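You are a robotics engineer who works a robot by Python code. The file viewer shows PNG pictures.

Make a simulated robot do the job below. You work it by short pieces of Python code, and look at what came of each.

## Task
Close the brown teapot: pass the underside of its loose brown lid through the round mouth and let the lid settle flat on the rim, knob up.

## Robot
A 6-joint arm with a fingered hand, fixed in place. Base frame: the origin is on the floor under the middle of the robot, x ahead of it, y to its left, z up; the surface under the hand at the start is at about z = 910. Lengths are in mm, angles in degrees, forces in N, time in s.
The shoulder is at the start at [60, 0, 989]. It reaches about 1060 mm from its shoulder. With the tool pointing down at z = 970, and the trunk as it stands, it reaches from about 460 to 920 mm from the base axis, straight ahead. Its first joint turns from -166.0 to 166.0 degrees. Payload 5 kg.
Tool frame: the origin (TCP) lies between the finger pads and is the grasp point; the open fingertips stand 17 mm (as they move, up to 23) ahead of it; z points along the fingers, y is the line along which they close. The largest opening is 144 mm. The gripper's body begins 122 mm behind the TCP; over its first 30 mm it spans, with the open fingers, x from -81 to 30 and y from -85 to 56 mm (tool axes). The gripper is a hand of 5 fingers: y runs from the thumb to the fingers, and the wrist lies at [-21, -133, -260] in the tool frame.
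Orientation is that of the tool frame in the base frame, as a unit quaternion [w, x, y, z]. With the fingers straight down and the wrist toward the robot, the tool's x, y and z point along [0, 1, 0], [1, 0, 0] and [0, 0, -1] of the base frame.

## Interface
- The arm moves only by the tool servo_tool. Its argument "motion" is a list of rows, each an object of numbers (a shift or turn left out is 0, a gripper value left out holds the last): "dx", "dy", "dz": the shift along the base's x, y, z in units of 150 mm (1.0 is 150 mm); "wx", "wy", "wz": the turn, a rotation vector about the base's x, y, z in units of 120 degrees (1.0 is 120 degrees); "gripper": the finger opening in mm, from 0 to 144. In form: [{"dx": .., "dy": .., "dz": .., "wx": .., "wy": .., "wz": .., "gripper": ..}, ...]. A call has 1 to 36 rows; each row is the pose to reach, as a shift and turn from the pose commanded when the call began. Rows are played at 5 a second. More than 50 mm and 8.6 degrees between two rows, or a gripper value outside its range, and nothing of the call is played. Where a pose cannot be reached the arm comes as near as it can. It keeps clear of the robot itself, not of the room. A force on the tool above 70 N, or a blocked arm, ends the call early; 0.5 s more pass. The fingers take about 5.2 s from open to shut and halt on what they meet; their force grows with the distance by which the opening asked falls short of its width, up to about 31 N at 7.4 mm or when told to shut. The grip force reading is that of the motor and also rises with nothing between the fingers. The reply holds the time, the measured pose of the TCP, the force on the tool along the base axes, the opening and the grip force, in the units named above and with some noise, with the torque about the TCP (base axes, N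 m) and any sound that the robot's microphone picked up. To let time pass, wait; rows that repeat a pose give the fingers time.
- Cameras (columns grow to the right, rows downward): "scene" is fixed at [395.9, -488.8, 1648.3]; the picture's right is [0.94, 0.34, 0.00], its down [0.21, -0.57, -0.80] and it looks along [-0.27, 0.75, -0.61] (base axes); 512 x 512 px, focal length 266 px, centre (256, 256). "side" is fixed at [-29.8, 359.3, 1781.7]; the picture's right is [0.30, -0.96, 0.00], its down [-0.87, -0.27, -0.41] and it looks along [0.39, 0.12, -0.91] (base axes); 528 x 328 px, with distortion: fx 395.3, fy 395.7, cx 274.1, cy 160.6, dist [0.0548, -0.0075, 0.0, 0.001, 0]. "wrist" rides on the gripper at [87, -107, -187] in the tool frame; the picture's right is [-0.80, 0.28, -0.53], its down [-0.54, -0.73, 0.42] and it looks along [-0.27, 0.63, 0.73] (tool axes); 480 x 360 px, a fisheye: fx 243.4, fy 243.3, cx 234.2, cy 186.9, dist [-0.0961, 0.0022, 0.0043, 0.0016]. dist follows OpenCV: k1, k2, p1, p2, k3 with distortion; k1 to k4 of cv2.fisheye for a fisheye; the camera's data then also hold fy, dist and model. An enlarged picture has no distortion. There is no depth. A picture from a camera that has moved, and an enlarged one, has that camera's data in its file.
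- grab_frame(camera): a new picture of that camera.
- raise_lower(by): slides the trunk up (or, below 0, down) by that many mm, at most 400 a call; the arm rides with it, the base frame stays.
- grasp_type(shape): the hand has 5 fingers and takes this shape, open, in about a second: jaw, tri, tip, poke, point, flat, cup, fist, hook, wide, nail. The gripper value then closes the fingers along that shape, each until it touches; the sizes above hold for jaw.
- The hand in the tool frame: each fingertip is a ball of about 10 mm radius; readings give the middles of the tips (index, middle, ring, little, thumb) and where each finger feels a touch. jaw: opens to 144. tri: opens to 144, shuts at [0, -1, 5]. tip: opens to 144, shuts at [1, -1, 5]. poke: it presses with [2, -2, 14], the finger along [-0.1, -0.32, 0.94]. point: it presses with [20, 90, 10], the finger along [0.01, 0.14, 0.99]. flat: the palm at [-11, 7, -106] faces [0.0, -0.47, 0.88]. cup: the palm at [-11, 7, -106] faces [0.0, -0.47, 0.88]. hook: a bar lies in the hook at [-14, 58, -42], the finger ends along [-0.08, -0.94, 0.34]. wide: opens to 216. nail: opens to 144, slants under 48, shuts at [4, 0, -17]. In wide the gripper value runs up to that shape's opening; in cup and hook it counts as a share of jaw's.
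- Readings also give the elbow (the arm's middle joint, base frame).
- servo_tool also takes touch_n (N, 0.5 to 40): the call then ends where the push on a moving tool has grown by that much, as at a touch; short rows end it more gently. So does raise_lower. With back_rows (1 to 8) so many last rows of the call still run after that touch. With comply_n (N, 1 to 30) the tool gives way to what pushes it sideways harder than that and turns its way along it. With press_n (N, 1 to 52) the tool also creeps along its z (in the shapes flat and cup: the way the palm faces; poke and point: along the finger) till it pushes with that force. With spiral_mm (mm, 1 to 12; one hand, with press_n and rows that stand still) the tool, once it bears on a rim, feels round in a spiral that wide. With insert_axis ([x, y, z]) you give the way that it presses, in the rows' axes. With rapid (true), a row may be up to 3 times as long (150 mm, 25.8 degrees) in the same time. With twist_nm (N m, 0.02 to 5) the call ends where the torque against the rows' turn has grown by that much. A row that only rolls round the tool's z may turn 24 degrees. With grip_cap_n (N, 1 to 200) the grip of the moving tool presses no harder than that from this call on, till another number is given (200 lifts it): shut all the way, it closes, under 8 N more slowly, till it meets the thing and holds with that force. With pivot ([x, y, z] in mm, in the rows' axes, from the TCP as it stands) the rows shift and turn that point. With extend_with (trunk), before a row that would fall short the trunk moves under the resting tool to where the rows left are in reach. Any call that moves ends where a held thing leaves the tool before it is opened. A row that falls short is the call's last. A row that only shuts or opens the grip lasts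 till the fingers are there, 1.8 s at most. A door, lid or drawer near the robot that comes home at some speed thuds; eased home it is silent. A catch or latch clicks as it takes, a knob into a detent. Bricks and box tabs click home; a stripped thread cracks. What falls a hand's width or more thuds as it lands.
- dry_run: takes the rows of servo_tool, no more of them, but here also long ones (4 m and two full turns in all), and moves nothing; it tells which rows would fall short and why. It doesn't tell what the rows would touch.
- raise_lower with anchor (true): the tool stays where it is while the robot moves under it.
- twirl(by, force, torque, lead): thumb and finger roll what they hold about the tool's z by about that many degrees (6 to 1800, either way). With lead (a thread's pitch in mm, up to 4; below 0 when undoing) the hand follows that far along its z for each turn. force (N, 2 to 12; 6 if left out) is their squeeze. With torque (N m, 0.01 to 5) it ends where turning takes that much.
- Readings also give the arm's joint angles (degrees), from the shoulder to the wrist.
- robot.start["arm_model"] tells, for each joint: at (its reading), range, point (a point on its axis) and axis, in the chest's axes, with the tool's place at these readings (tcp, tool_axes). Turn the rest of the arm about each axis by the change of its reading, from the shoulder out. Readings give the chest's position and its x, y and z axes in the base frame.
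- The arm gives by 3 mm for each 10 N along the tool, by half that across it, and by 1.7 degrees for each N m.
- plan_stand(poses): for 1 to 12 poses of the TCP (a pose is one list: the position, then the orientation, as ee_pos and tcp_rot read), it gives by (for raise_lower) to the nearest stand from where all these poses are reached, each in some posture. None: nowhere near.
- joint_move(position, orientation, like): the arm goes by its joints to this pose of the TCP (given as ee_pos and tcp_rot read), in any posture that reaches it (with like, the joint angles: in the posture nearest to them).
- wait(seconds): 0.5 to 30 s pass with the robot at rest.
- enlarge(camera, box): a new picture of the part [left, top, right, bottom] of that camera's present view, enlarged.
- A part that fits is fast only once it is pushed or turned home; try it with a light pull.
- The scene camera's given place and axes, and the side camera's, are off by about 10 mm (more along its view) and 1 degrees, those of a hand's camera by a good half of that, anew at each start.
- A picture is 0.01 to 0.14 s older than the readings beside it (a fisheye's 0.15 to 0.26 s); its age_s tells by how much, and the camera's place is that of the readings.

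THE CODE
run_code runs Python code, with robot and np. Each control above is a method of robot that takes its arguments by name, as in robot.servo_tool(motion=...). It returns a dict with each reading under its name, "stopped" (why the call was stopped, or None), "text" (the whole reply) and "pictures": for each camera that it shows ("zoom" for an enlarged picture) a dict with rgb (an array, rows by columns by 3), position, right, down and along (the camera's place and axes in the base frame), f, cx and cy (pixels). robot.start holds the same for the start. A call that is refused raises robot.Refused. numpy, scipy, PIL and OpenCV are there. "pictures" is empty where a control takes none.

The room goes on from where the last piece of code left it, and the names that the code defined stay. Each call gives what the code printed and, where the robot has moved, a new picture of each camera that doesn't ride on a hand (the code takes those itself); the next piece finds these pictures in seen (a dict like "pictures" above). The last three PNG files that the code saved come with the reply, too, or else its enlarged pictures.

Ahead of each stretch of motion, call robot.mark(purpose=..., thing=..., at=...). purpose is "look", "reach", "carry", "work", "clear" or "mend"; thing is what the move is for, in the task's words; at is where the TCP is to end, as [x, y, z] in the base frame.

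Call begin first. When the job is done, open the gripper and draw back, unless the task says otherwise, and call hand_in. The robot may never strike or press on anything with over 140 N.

Request:
begin()

```text
The code runs in /workdir/runs/start0.
t: 0.0
ee_pos: [227.2, 559.8, 1136.3]
tcp_rot: [0.0, 0.707, 0.707, 0.0]
wrist_force: [0.2, -0.6, 0.2]
moment: [-0.01, 0.01, -0.01]
width: 143.7
gripper_force: 0.1
shape: jaw
fingertips: [[9.3, 80.7, 5.3], [-15.4, 81.7, 5.9], [-39.2, 82.9, -0.7], [-61.0, 80.4, -25.8], [0.1, -82.5, 3.4]]
joint angles: [-86.5, 15.3, 0.0, 69.3, -73.8, 112.6, 47.1]
elbow: [67.1, 129.5, 1318.3]
trunk travel left (down, up): [-398.0, 192.0]
chest position: [-0.4, 2.5, 990.1]
chest axes: [[1.0, 0.0, 0.0002], [0.0, 1.0, -0.0019], [-0.0002, 0.0019, 1.0]]
at 0 s; pictures: scene, side
```

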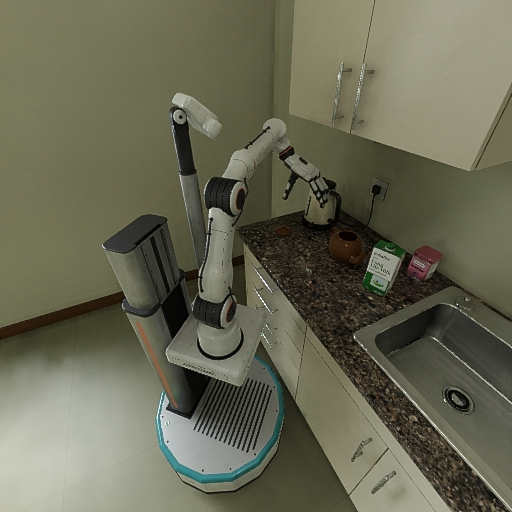

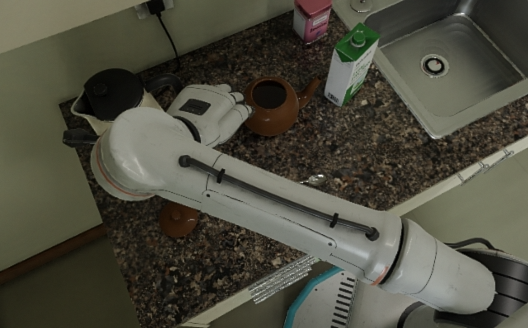

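```python
from PIL import Image
import json
print({k:v for k,v in robot.start.items() if k not in ('pictures','text')})
for k,p in robot.start['pictures'].items():
    print(k,{a:b for a,b in p.items() if a!='rgb'})
def save(p,n): Image.fromarray(p['rgb']).save(n)
z1=robot.enlarge(camera='scene',box=[262,190,372,300])['pictures']['zoom']; save(z1,'z1.png')
z2=robot.enlarge(camera='side',box=[150,185,210,245])['pictures']['zoom']; save(z2,'z2.png')
w0=robot.grab_frame(camera='wrist')['pictures']['wrist']; save(w0,'w0.png')
for p in (z1,z2,w0): print(p['rgb'].shape,{a:b for a,b in p.items() if a!='rgb'})
```

```text
{'stopped': None, 't': 0.0, 'ee_pos': [227.2, 559.8, 1136.3], 'tcp_rot': [0.0, 0.707, 0.707, 0.0], 'wrist_force': [0.2, -0.6, 0.2], 'moment': [-0.01, 0.01, -0.01], 'width': 143.7, 'gripper_force': 0.1, 'shape': 'jaw', 'fingertips': [[9.3, 80.7, 5.3], [-15.4, 81.7, 5.9], [-39.2, 82.9, -0.7], [-61.0, 80.4, -25.8], [0.1, -82.5, 3.4]], 'joint angles': [-86.5, 15.3, 0.0, 69.3, -73.8, 112.6, 47.1], 'elbow': [67.1, 129.5, 1318.3], 'trunk travel left (down, up)': [-398.0, 192.0], 'chest position': [-0.4, 2.5, 990.1], 'chest axes': [[1.0, 0.0, 0.0002], [0.0, 1.0, -0.0019], [-0.0002, 0.0019, 1.0]], 'arm_model': {'at': [-86.48, 15.33, 0.0, 69.28, -73.8, 112.57, 47.14], 'range': [[-164.0, 164.0], [-84.0, 118.0], [0.0, 0.0], [2.0, 147.0], [-164.0, 164.0], [-164.0, 164.0], [-172.0, 172.0]], 'point': [[60.1, -1.6, -171.4], [60.2, -1.9, 0.2], [61.9, 25.9, 102.6], [68.3, 128.5, 331.3], [76.1, 255.2, 382.8], [93.1, 532.4, 409.6], [135.3, 532.5, 353.7]], 'axis': [[-0.0002, 0.0019, -1.0], [-0.9981, 0.0614, 0.0003], [0.0, 0.0, 0.0], [-0.9981, 0.0614, 0.0003], [0.0611, 0.9935, 0.0959], [-0.2059, 0.5913, -0.7797], [0.6017, 0.0022, -0.7987]], 'slides': [False, False, False, False, False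, False, False], 'tcp': [226.4, 554.4, 149.4], 'tool_axes': [[0.0002, 1.0, 0.0029], [1.0, -0.0002, -0.0001], [-0.0001, 0.0029, -1.0]]}}
scene {'position': array([ 395.9, -488.8, 1648.3]), 'right': array([0.9397, 0.3421, 0.    ]), 'down': array([ 0.2075, -0.5698, -0.7951]), 'along': array([-0.272 ,  0.7472, -0.6064]), 'f': 266.0, 'cx': 256.0, 'cy': 256.0, 'age_s': 0.07}
wrist {'position': array([ 120. ,  645.8, 1322.7]), 'right': array([ 0.2834, -0.7954,  0.5358]), 'down': array([-0.7261, -0.5429, -0.4219]), 'along': array([ 0.6265, -0.2694, -0.7314]), 'f': 243.4, 'cx': 234.2, 'cy': 186.9, 'fy': 243.3, 'dist': array([-0.0961,  0.0022,  0.0043,  0.0016]), 'model': 'fisheye', 'age_s': 0.175}
side {'position': array([ -29.8,  359.3, 1781.7]), 'right': array([ 0.2953, -0.9554,  0.    ]), 'down': array([-0.8731, -0.2699, -0.4059]), 'along': array([ 0.3878,  0.1199, -0.9139]), 'f': 395.3, 'cx': 274.1, 'cy': 160.6, 'fy': 395.7, 'dist': array([ 0.0548, -0.0075,  0.    ,  0.001 ,  0.    ]), 'model': 'radial', 'age_s': 0.096}
(512, 512, 3) {'position': array([ 395.9, -488.8, 1648.3]), 'right': array([0.9397, 0.3421, 0.    ]), 'down': array([ 0.2075, -0.5698, -0.7951]), 'along': array([-0.272 ,  0.7472, -0.6064]), 'f': 1238.1, 'cx': -27.9, 'cy': 307.2, 'age_s': 0.07}
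(328, 528, 3) {'position': array([ -29.8,  359.3, 1781.7]), 'right': array([ 0.2953, -0.9554,  0.    ]), 'down': array([-0.8731, -0.2699, -0.4059]), 'along': array([ 0.3878,  0.1199, -0.9139]), 'f': 2171.4, 'cx': 778.6, 'cy': -133.4, 'age_s': 0.096}
(360, 480, 3) {'position': array([ 120. ,  645.8, 1322.7]), 'right': array([ 0.2834, -0.7954,  0.5358]), 'down': array([-0.7261, -0.5429, -0.4219]), 'along': array([ 0.6265, -0.2694, -0.7314]), 'f': 243.4, 'cx': 234.2, 'cy': 186.9, 'fy': 243.3, 'dist': array([-0.0961,  0.0022,  0.0043,  0.0016]), 'model': 'fisheye', 'age_s': 0.175}
at 0 s; pictures: z1.png, z2.png, w0.png
```

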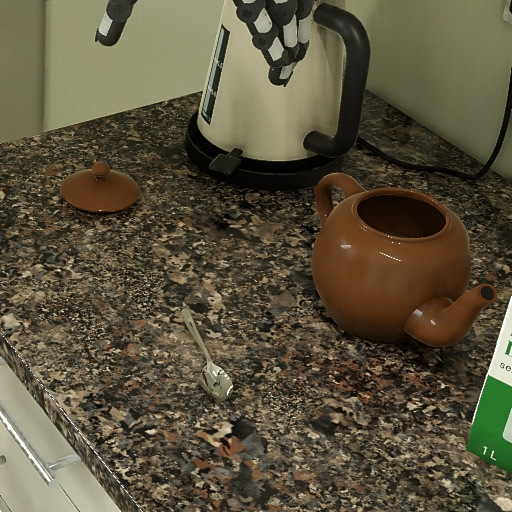

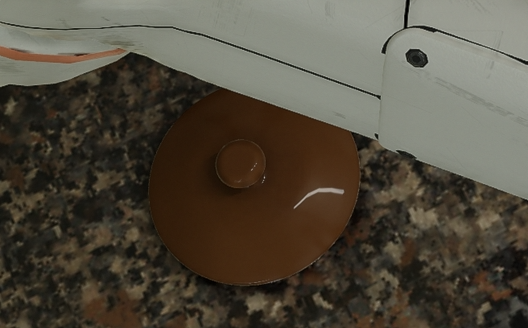

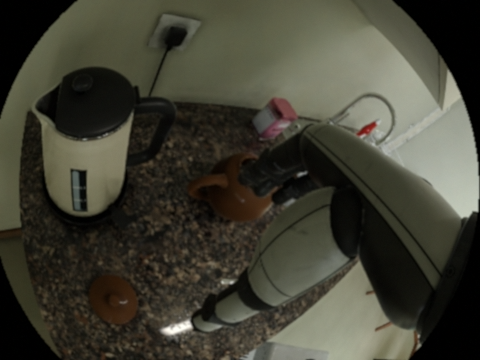

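```python
def enl(cam,box,n):
    p=robot.enlarge(camera=cam,box=box)['pictures']['zoom']; save(p,n); 
    print(n,p['rgb'].shape,{a:b for a,b in p.items() if a!='rgb'})
    return p
sl=enl('scene',[268,215,300,247],'sl.png')
sp=enl('scene',[320,218,376,274],'sp.png')
dp=enl('side',[232,70,328,140],'dp.png')
```

```text
sl.png (512, 512, 3) {'position': array([ 395.9, -488.8, 1648.3]), 'right': array([0.9397, 0.3421, 0.    ]), 'down': array([ 0.2075, -0.5698, -0.7951]), 'along': array([-0.272 ,  0.7472, -0.6064]), 'f': 4255.9, 'cx': -192.0, 'cy': 656.0, 'age_s': 0.07}
sp.png (512, 512, 3) {'position': array([ 395.9, -488.8, 1648.3]), 'right': array([0.9397, 0.3421, 0.    ]), 'down': array([ 0.2075, -0.5698, -0.7951]), 'along': array([-0.272 ,  0.7472, -0.6064]), 'f': 2431.9, 'cx': -585.1, 'cy': 347.4, 'age_s': 0.07}
dp.png (328, 528, 3) {'position': array([ -29.8,  359.3, 1781.7]), 'right': array([ 0.2953, -0.9554,  0.    ]), 'down': array([-0.8731, -0.2699, -0.4059]), 'along': array([ 0.3878,  0.1199, -0.9139]), 'f': 1863.8, 'cx': 236.4, 'cy': 425.2, 'age_s': 0.096}
at 0 s; pictures: sl.png, sp.png, dp.png
```

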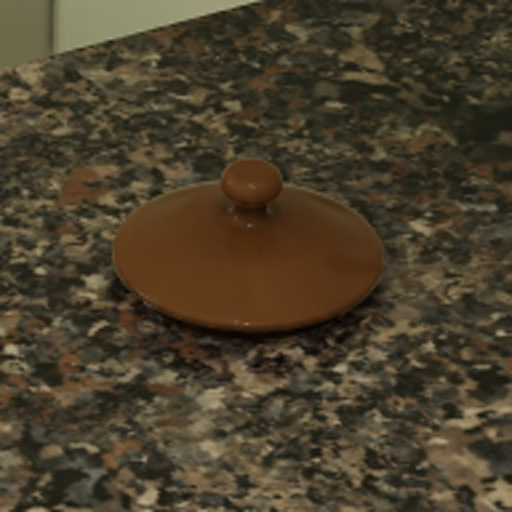

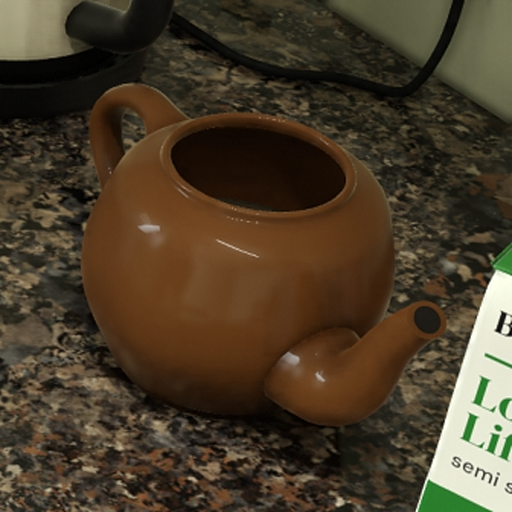

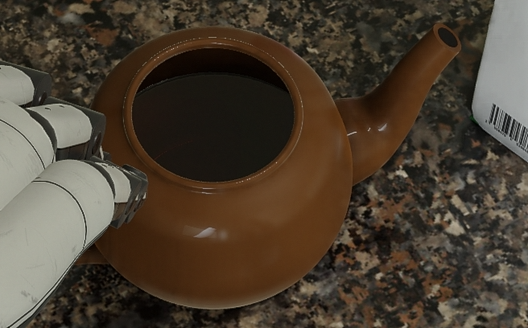

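```python
wl=enl('wrist',[73,270,153,330],'wl.png')
wp=enl('wrist',[180,140,300,230],'wp.png')
sa=enl('scene',[230,100,400,270],'sa.png')
```

```text
wl.png (480, 480, 3) {'position': array([ 120. ,  645.8, 1322.7]), 'right': array([ 0.2834, -0.7954,  0.5358]), 'down': array([-0.7261, -0.5429, -0.4219]), 'along': array([ 0.6265, -0.2694, -0.7314]), 'f': 676.0, 'cx': 731.1, 'cy': -213.4, 'age_s': 0.175}
wp.png (480, 480, 3) {'position': array([ 120. ,  645.8, 1322.7]), 'right': array([ 0.2834, -0.7954,  0.5358]), 'down': array([-0.7261, -0.5429, -0.4219]), 'along': array([ 0.6265, -0.2694, -0.7314]), 'f': 930.5, 'cx': 215.4, 'cy': 247.6, 'age_s': 0.175}
sa.png (512, 512, 3) {'position': array([ 395.9, -488.8, 1648.3]), 'right': array([0.9397, 0.3421, 0.    ]), 'down': array([ 0.2075, -0.5698, -0.7951]), 'along': array([-0.272 ,  0.7472, -0.6064]), 'f': 801.1, 'cx': 78.3, 'cy': 469.8, 'age_s': 0.07}
at 0 s; pictures: wl.png, wp.png, sa.png
```

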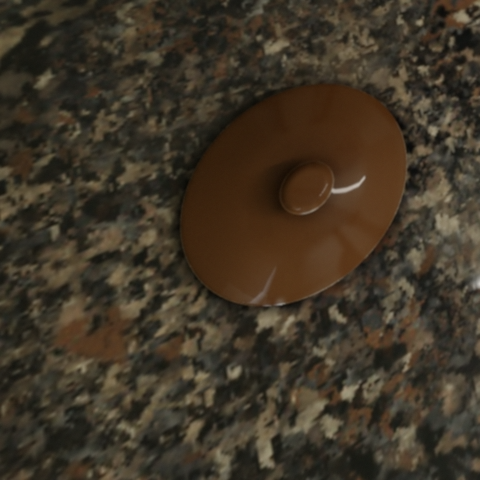

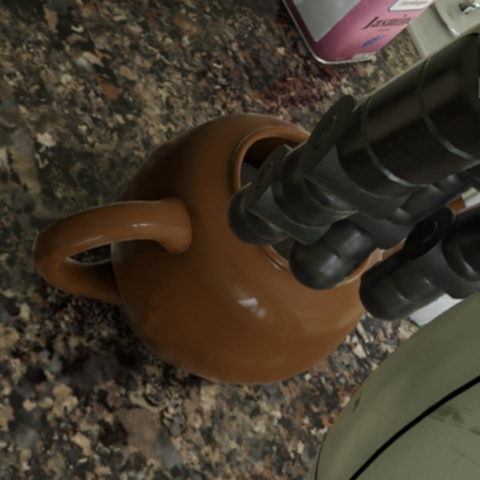

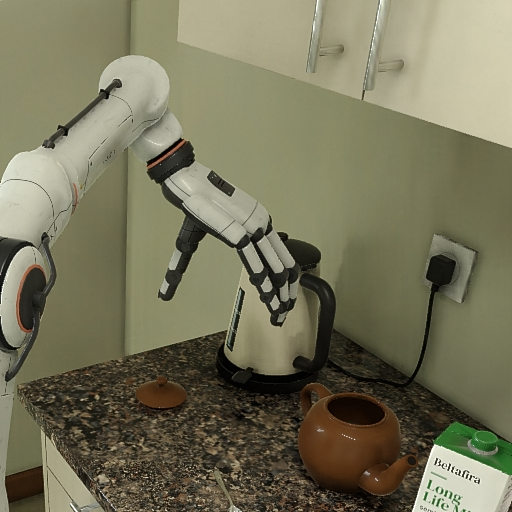

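```python
def ray(p,u,v):
    d=np.array(p['along'])+np.array(p['right'])*(u-p['cx'])/p['f']+np.array(p['down'])*(v-p['cy'])/p.get('fy',p['f'])
    return np.array(p['position'],float),d/np.linalg.norm(d)
def tri(*obs):
    A=np.zeros((3,3));b=np.zeros(3);R=[]
    for p,u,v in obs:
        o,d=ray(p,u,v);M=np.eye(3)-np.outer(d,d);A+=M;b+=M@o;R.append((o,M))
    X=np.linalg.solve(A,b)
    return X.round(1),[round(float(np.linalg.norm(M@(X-o))),1) for o,M in R]
def onz(p,u,v,z):
    o,d=ray(p,u,v);return o+d*(z-o[2])/d[2]
def proj(p,X):
    d=np.array(X)-p['position'];zz=d@p['along']
    return np.stack([p['cx']+p['f']*(d@p['right'])/zz,p['cy']+p['f']*(d@p['down'])/zz],-1)
print('knob',tri((sl,252,183),(z2,240,163),(wl,306,187)))
print('knob s-w',tri((sl,252,183),(wl,306,187)), 'knob s-d',tri((sl,252,183),(z2,240,163)),'d-w',tri((z2,240,163),(wl,306,187)))
print('lid c',tri((sl,248,255),(z2,254,184),(wl,293,194)))
print('mouth',tri((sp,259,166),(dp,213,114)))
print('spout',tri((sp,427,319),(dp,448,37)))
for p,pts in ((sl,[(113,255),(384,257)]),(z2,[(149,195),(360,175)]),(sl,[(221,183),(283,183)]),(z2,[(215,165),(266,161)])):
    a=[onz(p,u,v,925) for u,v in pts];print(a,np.linalg.norm(a[0]-a[1]))
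for p,pts in ((sp,[(171,160),(347,177)]),(sp,[(161,158),(357,181)]),(dp,[(132,114),(294,114)]),(dp,[(123,114),(303,114)])):
    a=[onz(p,u,v,1010) for u,v in pts];print(a,np.linalg.norm(a[0]-a[1]))
```

```text
knob (array([131.8, 624.5, 968.1]), [5.1, 3.9, 7.6])
knob s-w (array([130.9, 622.7, 967. ]), [6.1, 6.1]) knob s-d (array([135.3, 629.5, 963.6]), [0.2, 0.2]) d-w (array([127.1, 621.7, 990.4]), [2.8, 2.8])
lid c (array([130.4, 625.5, 941.1]), [6.5, 3.7, 9.4])
mouth (array([ 436.6,  515.2, 1041.7]), [2.7, 2.7])
spout (array([ 512.4,  420.6, 1040.4]), [2.6, 2.6])
[array([ 90.77484332, 634.49827564, 925.        ]), array([172.49665991, 662.96967606, 925.        ])] 86.53944735900136
[array([119.64413592, 672.10085415, 925.        ]), array([152.61326634, 593.63283785, 925.        ])] 85.11282595456746
[array([111.24584216, 689.24648017, 925.        ]), array([130.3598066 , 696.20496398, 925.        ])] 20.341193019578345
[array([139.09557747, 651.5482791 , 925.        ]), array([146.78036002, 632.37298243, 925.        ])] 20.657877075888532
[array([ 400.78455812,  562.05934578, 1010.        ]), array([ 481.24355717,  575.53337711, 1010.        ])] 81.57940946308908
[array([ 396.06046293,  562.22161217, 1010.        ]), array([ 485.90421695,  573.5546853 , 1010.        ])] 90.55572142974819
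[array([ 441.7612936,  558.5637481, 1010.       ]), array([ 465.17080292,  482.82570134, 1010.        ])] 79.27330479463217
[array([ 440.4607653 ,  562.77141736, 1010.        ]), array([ 466.47133121,  478.61803208, 1010.        ])] 88.08144977181355
at 0 s; pictures: none, as the robot has not moved
```

```python
import cv2
from scipy.spatial.transform import Rotation as Rot
def tiles(cam,boxes): return [robot.enlarge(camera=cam,box=[int(x) for x in b])['pictures']['zoom'] for b in boxes]
T_scene=tiles('scene',[[x,y,x+64,y+64] for x in (236,292,348) for y in (200,256)]+[[290,312,354,376]])
T_side=tiles('side',[[x,y,x+132,y+82] for x in (80,200,320) for y in (20,95,170,245) if not (x==320 and y==245)])
T_w0=tiles('wrist',[[x,y,x+100,y+100] for x,y in ((30,180),(110,180),(190,180),(60,255),(140,255),(130,100),(200,100))])
X0,X1,Y0,Y1,S=-50,750,150,950,1.5
def ortho(T,z=910):
    xs=np.arange(X0,X1,1/S);ys=np.arange(Y1,Y0,-1/S)
    G=np.stack(list(np.meshgrid(xs,ys))+[np.full((len(ys),len(xs)),z)],-1)
    out=np.zeros(G.shape,np.uint8)
    for p in T:
        uv=proj(p,G).astype(np.float32);h,w=p['rgb'].shape[:2]
        m=(uv[...,0]>2)&(uv[...,0]<w-3)&(uv[...,1]>2)&(uv[...,1]<h-3)&(((G-p['position'])@p['along'])>0)
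        im=cv2.remap(p['rgb'],uv[...,0]-0.5,uv[...,1]-0.5,cv2.INTER_LINEAR)
        out[m]=im[m]
    return out
O_s,O_d,O_w=ortho(T_scene),ortho(T_side),ortho(T_w0)
for n,o in (('os',O_s),('od',O_d),('ow',O_w)): Image.fromarray(o).save(n+'.png')
```

```text
at 0 s; pictures: os.png, od.png, ow.png
```

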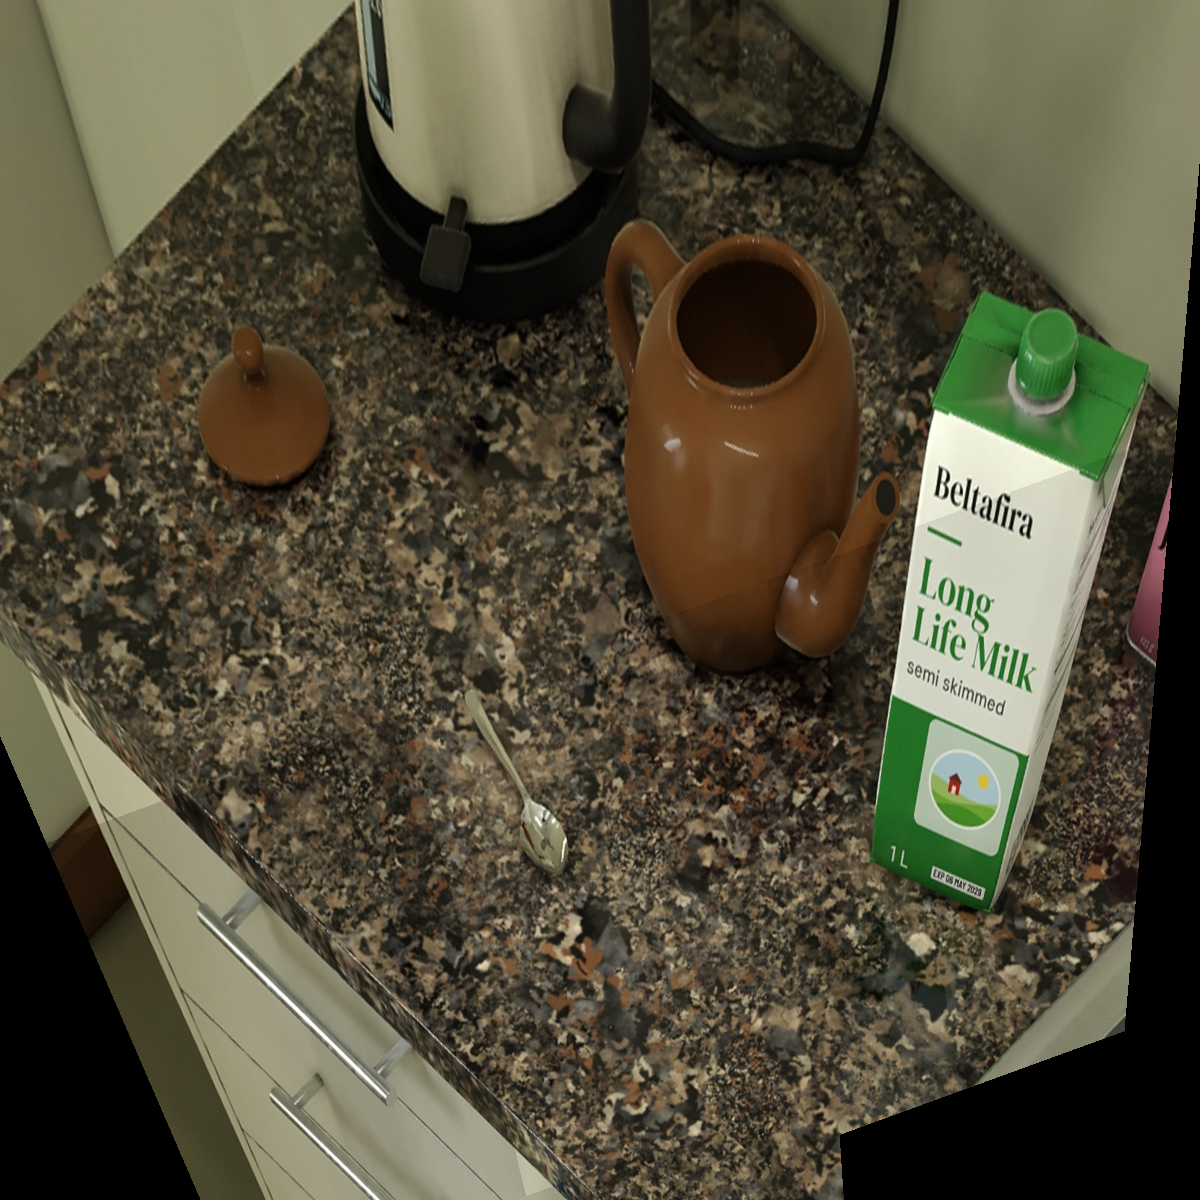

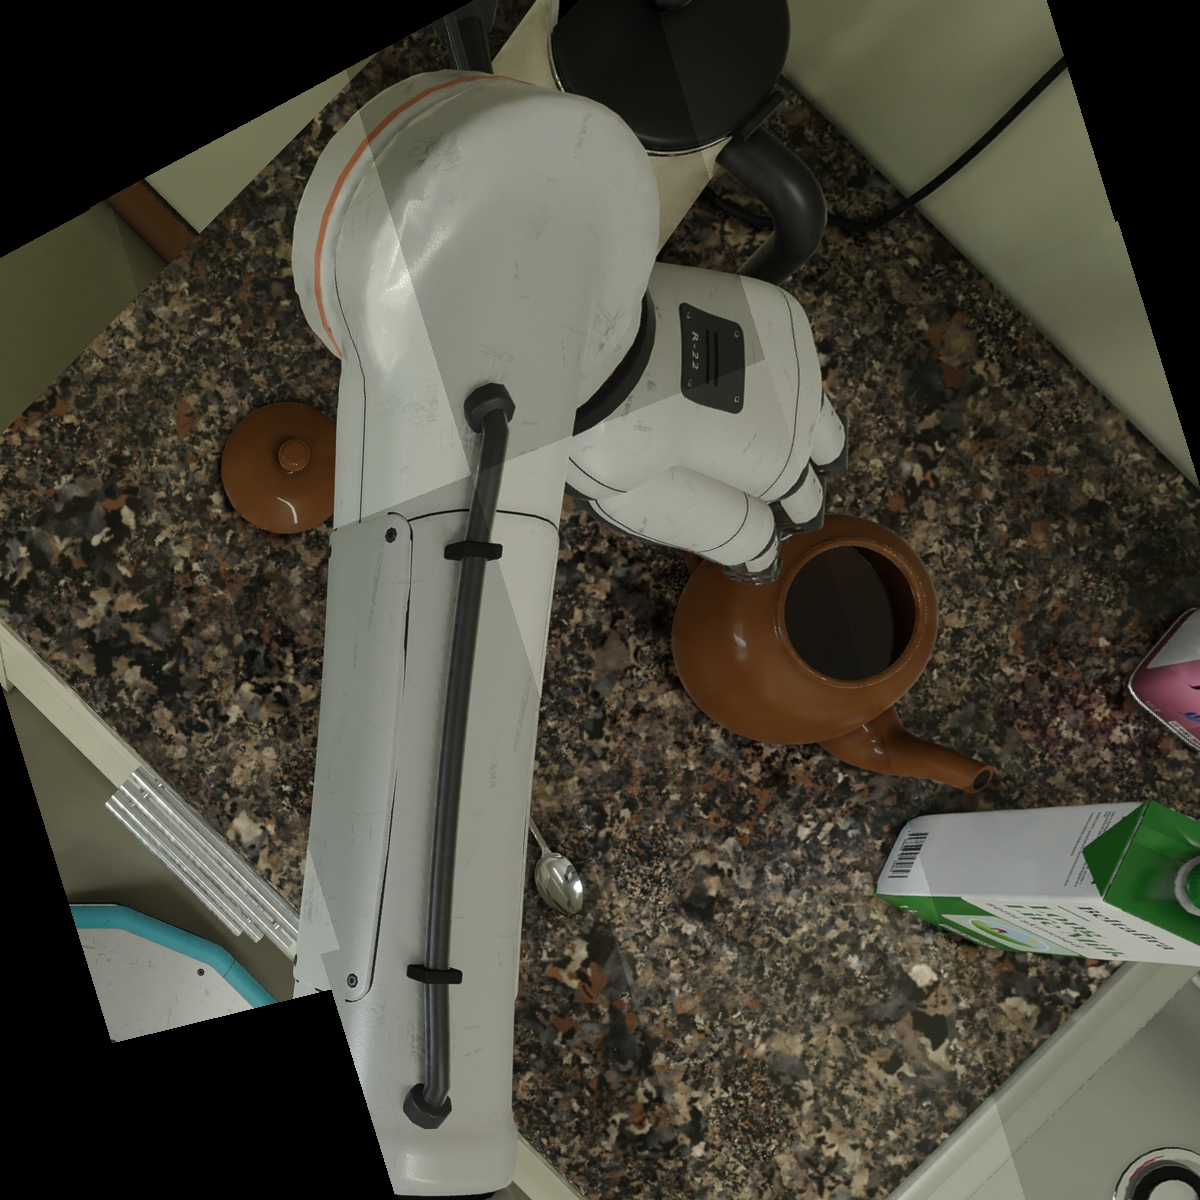

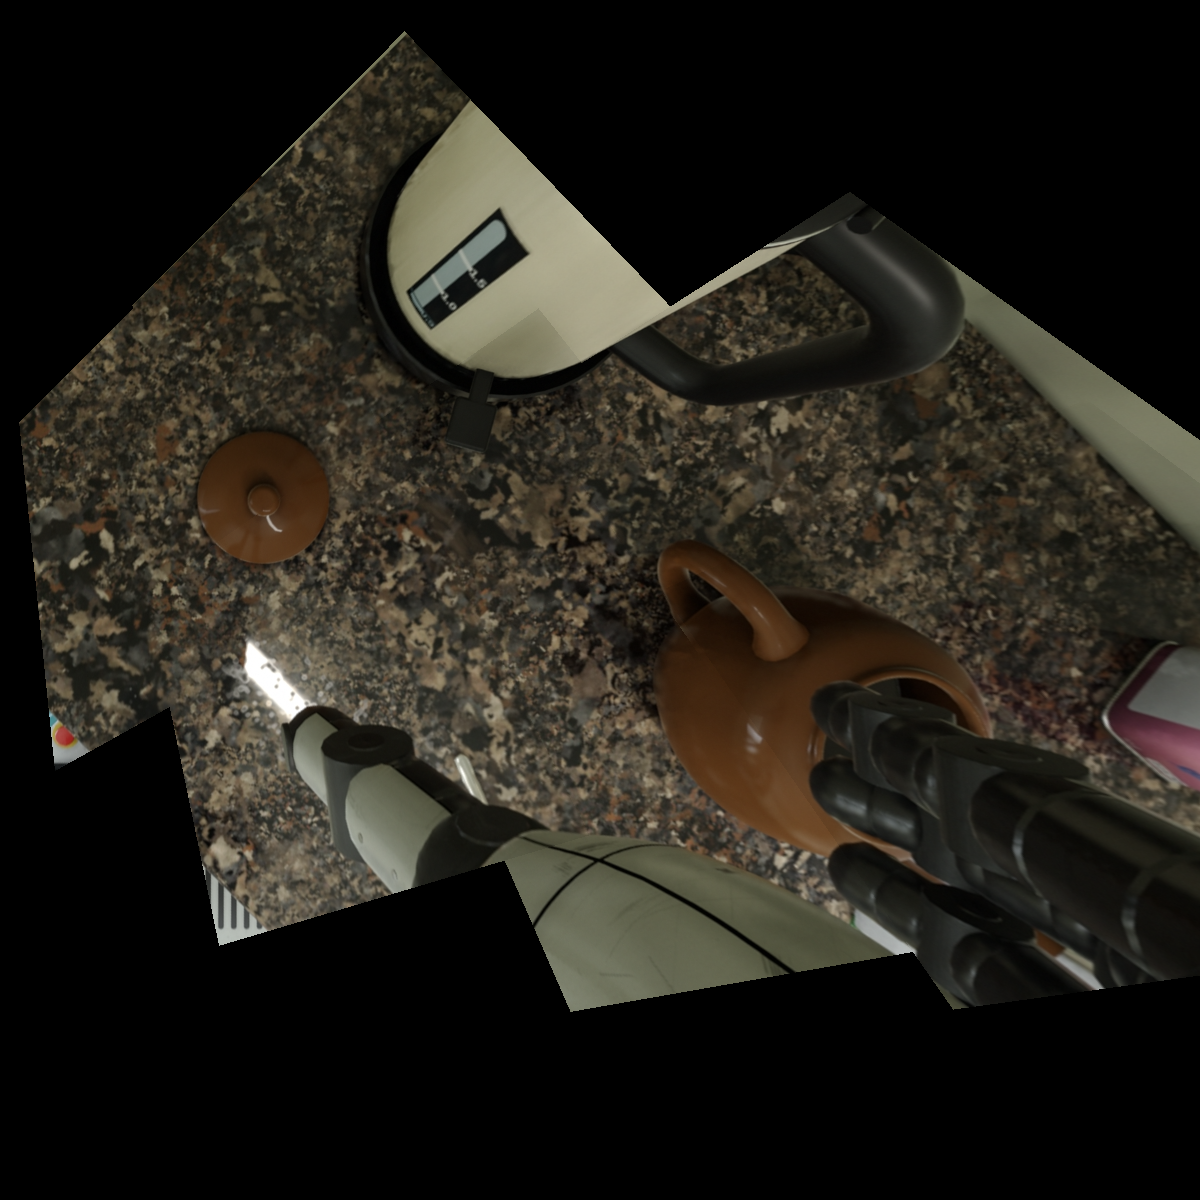

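```python
from scipy.optimize import least_squares
def prep(o):
    g=cv2.cvtColor(o,cv2.COLOR_RGB2GRAY).astype(np.float32)
    g=np.log(g+15);a=cv2.GaussianBlur(g,(0,0),1.2)-cv2.GaussianBlur(g,(0,0),8);return a
def match(A,B,r=22,sr=70,step=30,thr=0.6,z=910):
    a,b=prep(A),prep(B);out=[];H,W=a.shape
    ma=A.sum(-1)>0
    for y in range(r,H-r,step):
        for x in range(r,W-r,step):
            t=a[y-r:y+r+1,x-r:x+r+1]
            if t.shape!=(2*r+1,2*r+1) or not ma[y-r:y+r+1,x-r:x+r+1].all() or np.median(abs(t))<0.06: continue
            y0,x0=max(0,y-r-sr),max(0,x-r-sr)
            s=b[y0:y+r+sr+1,x0:x+r+sr+1]
            c=cv2.matchTemplate(s,t,cv2.TM_CCOEFF_NORMED);_,mx,_,(i,j)=cv2.minMaxLoc(c)
            if mx<thr or i in(0,c.shape[1]-1) or j in (0,c.shape[0]-1): continue
            di=0.5*(c[j,i-1]-c[j,i+1])/(c[j,i-1]-2*mx+c[j,i+1]);dj=0.5*(c[j-1,i]-c[j+1,i])/(c[j-1,i]-2*mx+c[j+1,i])
            xb,yb=x0+i+r+di,y0+j+r+dj
            out.append([X0+x/S,Y1-y/S,z,X0+xb/S,Y1-yb/S,z])
    out=np.array(out)
    Hm,inl=cv2.findHomography(out[:,:2],out[:,3:5],cv2.RANSAC,1.0)
    print(len(out),inl.sum())
    return out[inl[:,0]>0]
M_sd=match(O_s,O_d);M_sw=match(O_s,O_w);M_dw=match(O_d,O_w)
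C={'scene':robot.start['pictures']['scene'],'side':robot.start['pictures']['side'],'w0':w0}
def Rc(p): return np.stack([p['right'],p['down'],p['along']],1)
def corr(p,x):
    R=Rc(p);q=dict(p);R2=R@Rot.from_rotvec(np.radians(x[3:6])).as_matrix()
    q['position']=p['position']+R@x[:3];q['right'],q['down'],q['along']=R2.T;return q
def remap(p,q,P,z):
    d=(P-p['position'])@np.linalg.inv(Rc(p)).T@Rc(q).T
    return q['position']+d*((z-q['position'][2])/d[:,2])[:,None]
IDX={'scene':0,'side':6,'w0':12}
pairs=[('scene','side',M_sd),('scene','w0',M_sw),('side','w0',M_dw)]
def res(x,show=False):
    z=x[18];r=[]
    Q={k:corr(C[k],x[IDX[k]:IDX[k]+6]) for k in C}
    for a,b,M in pairs:
        e=(remap(C[a],Q[a],M[:,:3],z)-remap(C[b],Q[b],M[:,3:],z))[:,:2]
        if show: print(a,b,e.std(0))
        r.append(e.ravel()/0.5)
    r+= [x[0:3]/[6,6,12],x[3:6]/0.6,x[6:9]/[6,6,12],x[9:12]/0.6,x[12:15]/[3.5,3.5,6],x[15:18]/0.35,[(z-910)/3]]
    return np.concatenate(r)
x0=np.zeros(19);x0[18]=910
sol=least_squares(res,x0);xc=sol.x;res(xc,True);print(xc.round(2));print(np.sqrt(np.diag(np.linalg.inv(sol.jac.T@sol.jac))).round(2))
cs=lambda p:corr(p,xc[0:6]);cd=lambda p:corr(p,xc[6:12]);cw=lambda p:corr(p,xc[12:18])
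print('knob',tri((cs(sl),252,183),(cd(z2),240,163),(cw(wl),306,187)))
print('lid c',tri((cs(sl),248,255),(cd(z2),254,184),(cw(wl),293,194)))
print('mouth',tri((cs(sp),259,166),(cd(dp),213,114)))
print('spout',tri((cs(sp),427,319),(cd(dp),448,37)))
```

```text
480 437
395 231
399 253
scene side [0.1184438  0.11923103]
scene w0 [0.11418561 0.14325214]
side w0 [0.12622498 0.12507619]
[-1.9700e+00 -8.0000e-02  6.1800e+00 -6.5000e-01 -3.8000e-01  1.0700e+00
  2.1700e+00  2.5900e+00  3.3400e+00 -6.6000e-01  4.2000e-01 -1.1000e-01
 -9.6000e-01 -7.2000e-01  4.5500e+00  3.5000e-01 -1.7000e-01 -3.0000e-02
  9.1166e+02]
[4.33 2.82 8.28 0.01 0.17 0.13 3.06 2.74 6.02 0.03 0.09 0.2  2.76 2.89
 3.81 0.12 0.09 0.16 2.54]
knob (array([129.6, 621.3, 945.9]), [0.0, 0.1, 0.1])
lid c (array([128. , 622.2, 918.4]), [1.4, 1.2, 2.0])
mouth (array([ 432.2,  505. , 1024.2]), [0.4, 0.4])
spout (array([ 507.2,  409.4, 1024.5]), [0.0, 0.0])
at 0 s; pictures: none, as the robot has not moved
```

```python
from scipy.ndimage import map_coordinates
def chroma(rgb):
    a=rgb.astype(float);return (a[...,0]-a[...,1])/(a[...,0]+a[...,1]+10)
def edgepts(img,pts,cen,w=8,sign=-1):
    out=[]
    t=np.roll(pts,-1,0)-np.roll(pts,1,0);n=np.stack([t[:,1],-t[:,0]],1);n/=np.linalg.norm(n,axis=1)[:,None]
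    n*=np.sign(((pts-cen)*n).sum(1))[:,None]
    s=np.arange(-w,w+.01,.25);g=cv2.GaussianBlur(img,(0,0),1.0)
    for p,k in zip(pts,n):
        q=p+s[:,None]*k;v=map_coordinates(g,[q[:,1]-.5,q[:,0]-.5],order=1,mode='nearest')
        d=sign*np.gradient(v);d=np.convolve(d,np.ones(5)/5,'same');out.append(q[np.argmax(d)])
    return np.array(out)
def circ(c,r,n=90,tilt=(0,0)):
    a=np.linspace(0,2*np.pi,n,endpoint=False);P=np.stack([r*np.cos(a),r*np.sin(a),0*a],1)
    return np.array(c)+Rot.from_rotvec(np.radians([tilt[0],tilt[1],0])).apply(P)
def circres(p,uv,c,r,nrm=np.array([0,0,1.])):
    d=p['along']+np.outer((uv[:,0]-p['cx'])/p['f'],p['right'])+np.outer((uv[:,1]-p['cy'])/p['f'],p['down'])
    X=p['position']+d*(((c-p['position'])@nrm)/(d@nrm))[:,None]
    return np.linalg.norm(X-c,axis=1)-r
def draw(p,curves,n=None,pts=None):
    im=np.clip(p['rgb'].astype(float)*1.4,0,255).astype(np.uint8).copy()
    for P in curves:
        for u,v in proj(p,P): cv2.circle(im,(int(u),int(v)),0,(0,255,255),-1)
    if pts is not None:
        for u,v in pts: cv2.circle(im,(int(u),int(v)),0,(255,255,0),-1)
    if n: Image.fromarray(im).save(n)
    return im
views=[cs(sl),cd(z2),cw(wl)]
x=np.array([128.5,622,919,42.8])
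for it in range(3):
    E=[edgepts(chroma(p['rgb']),proj(p,circ(x[:3],x[3])),proj(p,x[:3]),w=10 if it==0 else 5) for p in views]
    s=least_squares(lambda x:np.concatenate([circres(p,e,x[:3],x[3]) for p,e in zip(views,E)]),x,loss='cauchy',f_scale=0.3);x=s.x
print('lid',x.round(2),np.median(abs(s.fun)));lidfit=x;E_lid=E
ims=[draw(p,[circ(x[:3],x[3]),circ([129.6,621.3,945.9],9.8,40)],pts=e) for p,e in zip(views,E)]
for i,im in enumerate(ims): Image.fromarray(im).resize((im.shape[1]*2,im.shape[0]*2),Image.BICUBIC).save(f'f{i}.png')
```

```text
lid [129.67 621.01 920.14  42.31] 0.21741285749751071
at 0 s; pictures: f0.png, f1.png, f2.png
```

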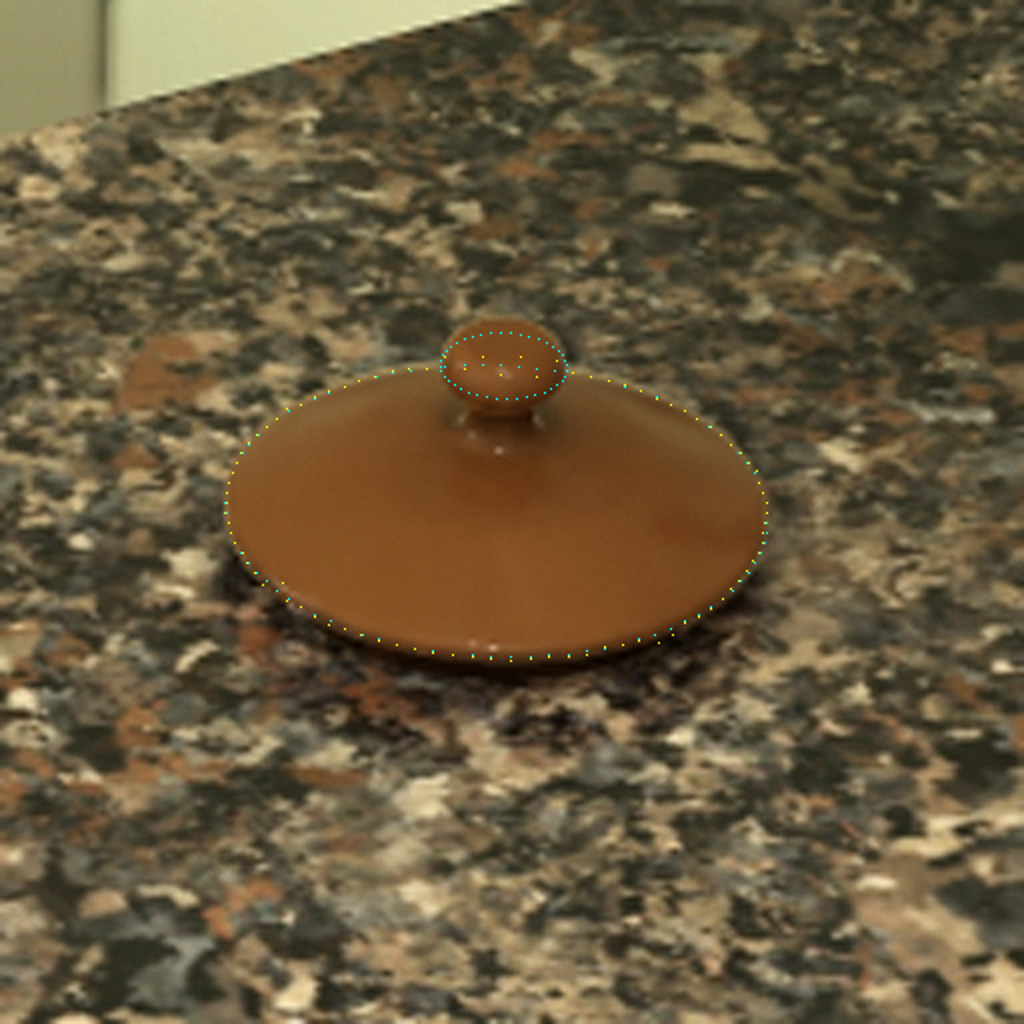

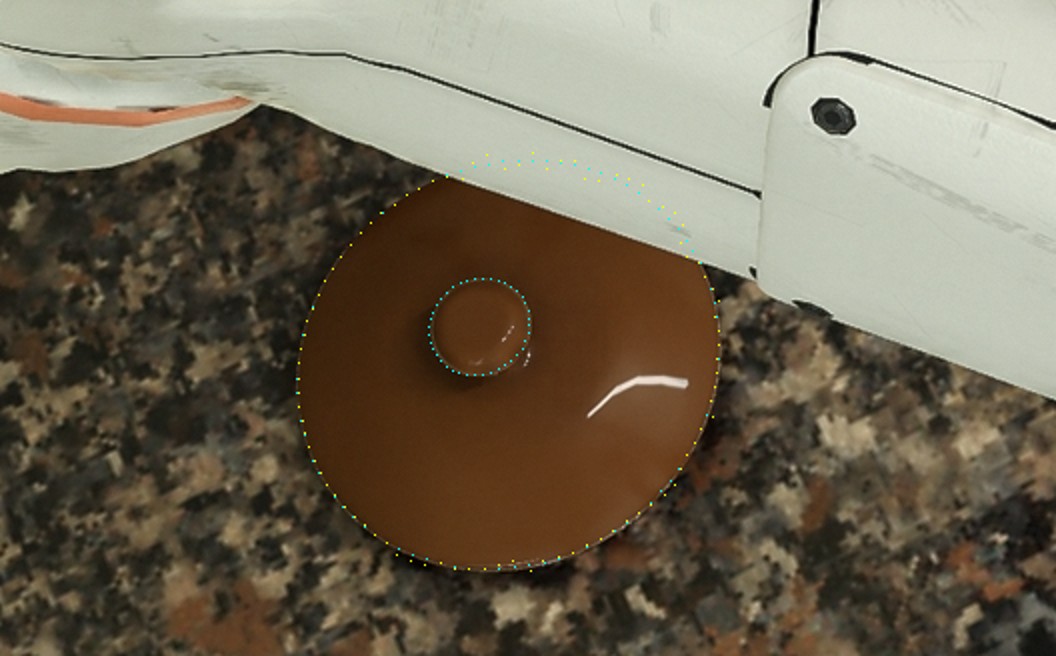

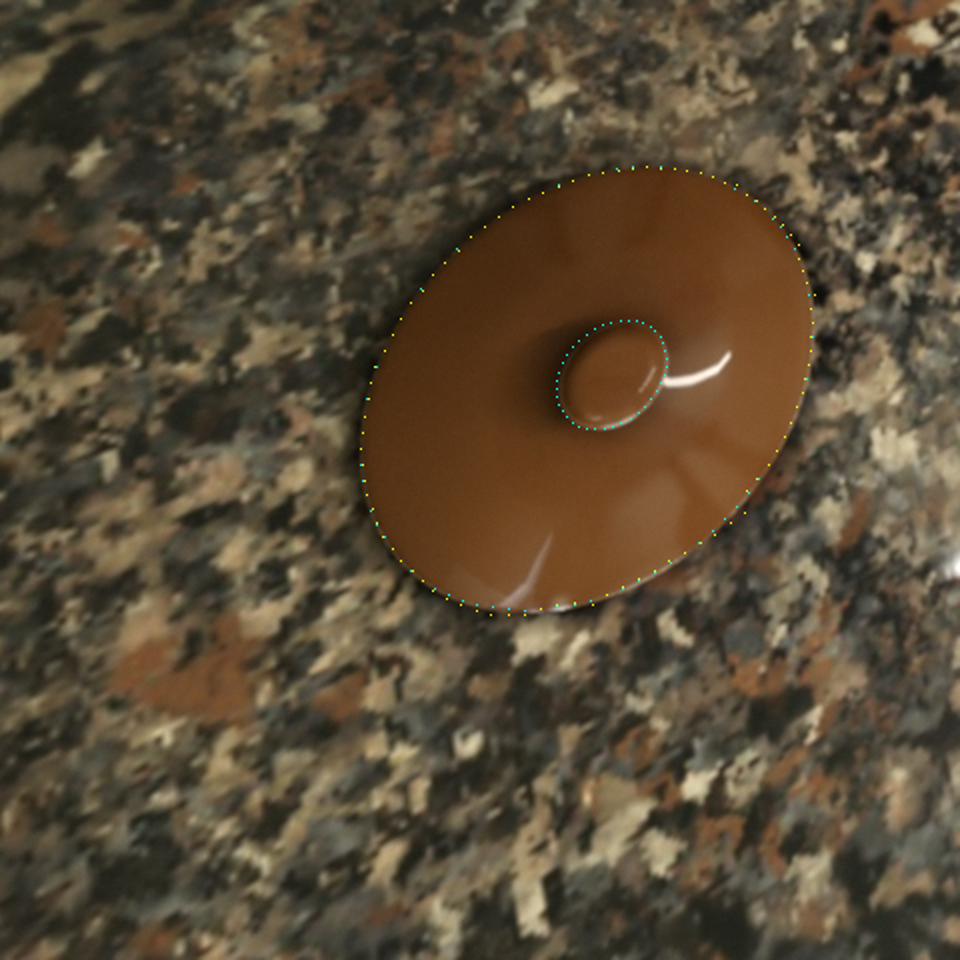

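```python
def lum(rgb): return np.log(rgb.astype(float)[...,0]+10)
views=[cs(sp),cd(dp)]
x=np.array([432.2,505,1024,38.7])
for it in range(3):
    E=[edgepts(lum(p['rgb']),proj(p,circ(x[:3],x[3])),proj(p,x[:3]),w=6 if it==0 else 4,sign=1) for p in views]
    s=least_squares(lambda x:np.concatenate([circres(p,e,x[:3],x[3]) for p,e in zip(views,E)]),x,loss='cauchy',f_scale=0.3);x=s.x
print('mouth',x.round(2),np.median(abs(s.fun)));mouthfit=x;E_mouth=E
ims=[draw(p,[circ(x[:3],x[3]),circ(x[:3],42.8)],pts=e) for p,e in zip(views,E)]
im=np.zeros((512,1040,3),np.uint8);im[:,:512]=ims[0];im[:328,512:]=ims[1]
Image.fromarray(im).resize((1560,768),Image.BICUBIC).save('f0.png')
cab_d=enl('side',[0,0,200,124],'cabd.png')
sf=enl('scene',[276,160,336,220],'sf.png')
sc=cs(C['scene'])
for z in (1380,1400,1420,1450):
    a,b=onz(sc,289,114,z),onz(sc,470,171,z);c=onz(cd(C['side']),5,51,z);d=onz(cd(C['side']),140,1,z)
    print(z,a.round(),b.round(),c.round(),d.round())
```

```text
mouth [ 431.78  504.74 1025.86   38.1 ] 0.24984993914362263
cabd.png (328, 528, 3) {'position': array([ -29.8,  359.3, 1781.7]), 'right': array([ 0.2953, -0.9554,  0.    ]), 'down': array([-0.8731, -0.2699, -0.4059]), 'along': array([ 0.3878,  0.1199, -0.9139]), 'f': 1054.6, 'cx': 719.4, 'cy': 423.8, 'age_s': 0.096}
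sf.png (512, 512, 3) {'position': array([ 395.9, -488.8, 1648.3]), 'right': array([0.9397, 0.3421, 0.    ]), 'down': array([ 0.2075, -0.5698, -0.7951]), 'along': array([-0.272 ,  0.7472, -0.6064]), 'f': 2269.8, 'cx': -170.7, 'cy': 819.2, 'age_s': 0.07}
1380 [  40.  983. 1380.] [ 686.  351. 1380.] [ 176.  765. 1380.] [ 301.  641. 1380.]
1400 [  67.  872. 1400.] [ 664.  288. 1400.] [ 166.  745. 1400.] [ 284.  627. 1400.]
1420 [  93.  761. 1420.] [ 642.  225. 1420.] [ 156.  724. 1420.] [ 268.  612. 1420.]
1450 [ 133.  595. 1450.] [ 608.  130. 1450.] [ 140.  693. 1450.] [ 243.  591. 1450.]
at 0 s; pictures: f0.png, cabd.png, sf.png
```

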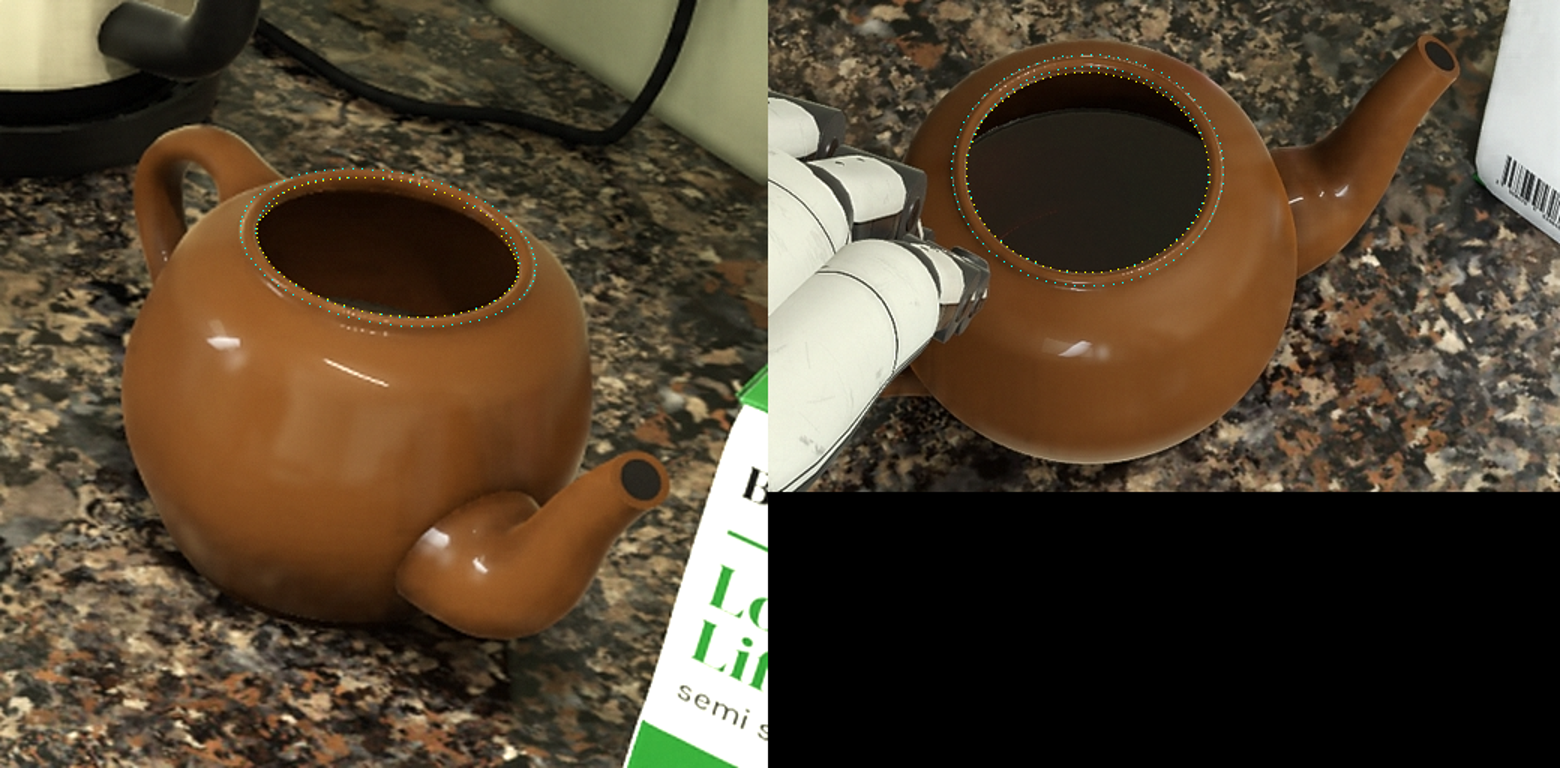

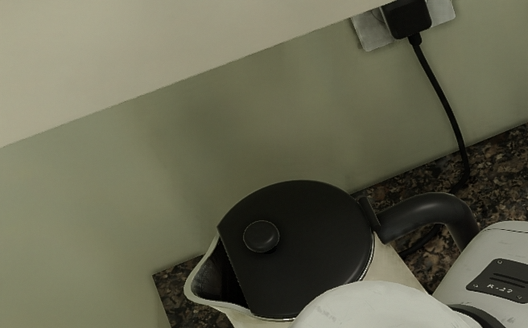

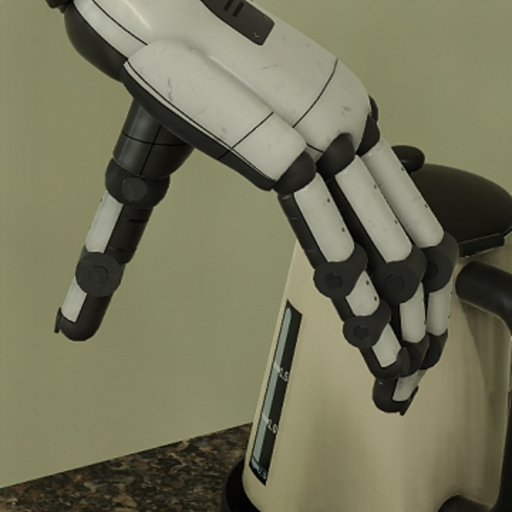

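```python
p0=np.array(robot.start['ee_pos'])
def row(d,g=None,w=(0,0,0)):
    r={'dx':float(d[0])/150,'dy':float(d[1])/150,'dz':float(d[2])/150,'wx':float(w[0])/120,'wy':float(w[1])/120,'wz':float(w[2])/120}
    if g is not None: r['gripper']=float(g)
    return r
way=[[130,621,1000],[130,621,950],[135,618,1000],[250,570,1090],[432,505,1090],[432,505,1056],[432,505,1090],[350,440,1120]]
print(robot.dry_run(motion=[row(np.array(w)-p0) for w in way])['text'])
print(robot.dry_run(motion=[row(np.array(w)-p0,w=(0,0,30)) for w in way])['text'])
n=np.array([.707,.707,0])
for u,v in ((311,72),(370,90)):
    o,d=ray(cs(sa),u,v);print('handle end',(o+d*(603-o@n)/(d@n)).round())
def Rq(q): return Rot.from_quat([q[1],q[2],q[3],q[0]]).as_matrix()
def tips(r): return np.array(r['ee_pos'])+np.array(r['fingertips'])@Rq(r['tcp_rot']).T
def ball(p,c,r=10,n=40):
    d=c-p['position'];d/=np.linalg.norm(d);a=np.cross(d,[0,0,1.]);a/=np.linalg.norm(a);b=np.cross(d,a)
    t=np.linspace(0,2*np.pi,n,endpoint=False);return np.vstack([c+r*(np.outer(np.cos(t),a)+np.outer(np.sin(t),b)),c])
im=draw(cs(sf),[ball(cs(sf),t) for t in tips(robot.start)]);Image.fromarray(im).resize((1024,1024),Image.BICUBIC).save('f0.png')
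wt=enl('wrist',[170,280,250,350],'wt.png')
im=np.hstack([draw(cw(q),[ball(cw(q),t) for t in tips(robot.start)]) for q in (wp,wt)]);Image.fromarray(im).resize((1440,720),Image.BICUBIC).save('f1.png')
sm=enl('scene',[100,80,330,310],'sm.png')
```

```text
every row is in reach
fingertips at the last pose, as now bent (base frame): [[430.0, 447.0, 1116.0], [431.0, 422.0, 1115.0], [432.0, 399.0, 1121.0], [429.0, 377.0, 1147.0], [266.0, 438.0, 1118.0]]
every row is in reach
fingertips at the last pose, as now bent (base frame): [[415.0, 486.0, 1116.0], [428.0, 465.0, 1115.0], [440.0, 445.0, 1121.0], [449.0, 425.0, 1147.0], [277.0, 396.0, 1118.0]]
handle end [ 302.  551. 1434.]
handle end [ 371.  481. 1434.]
wt.png (480, 480, 3) {'position': array([ 120. ,  645.8, 1322.7]), 'right': array([ 0.2834, -0.7954,  0.5358]), 'down': array([-0.7261, -0.5429, -0.4219]), 'along': array([ 0.6265, -0.2694, -0.7314]), 'f': 1006.0, 'cx': 374.0, 'cy': -412.4, 'age_s': 0.175}
sm.png (512, 512, 3) {'position': array([ 395.9, -488.8, 1648.3]), 'right': array([0.9397, 0.3421, 0.    ]), 'down': array([ 0.2075, -0.5698, -0.7951]), 'along': array([-0.272 ,  0.7472, -0.6064]), 'f': 592.1, 'cx': 347.3, 'cy': 391.8, 'age_s': 0.07}
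at 0 s; pictures: scene, side, wt.png, f1.png, sm.png
```

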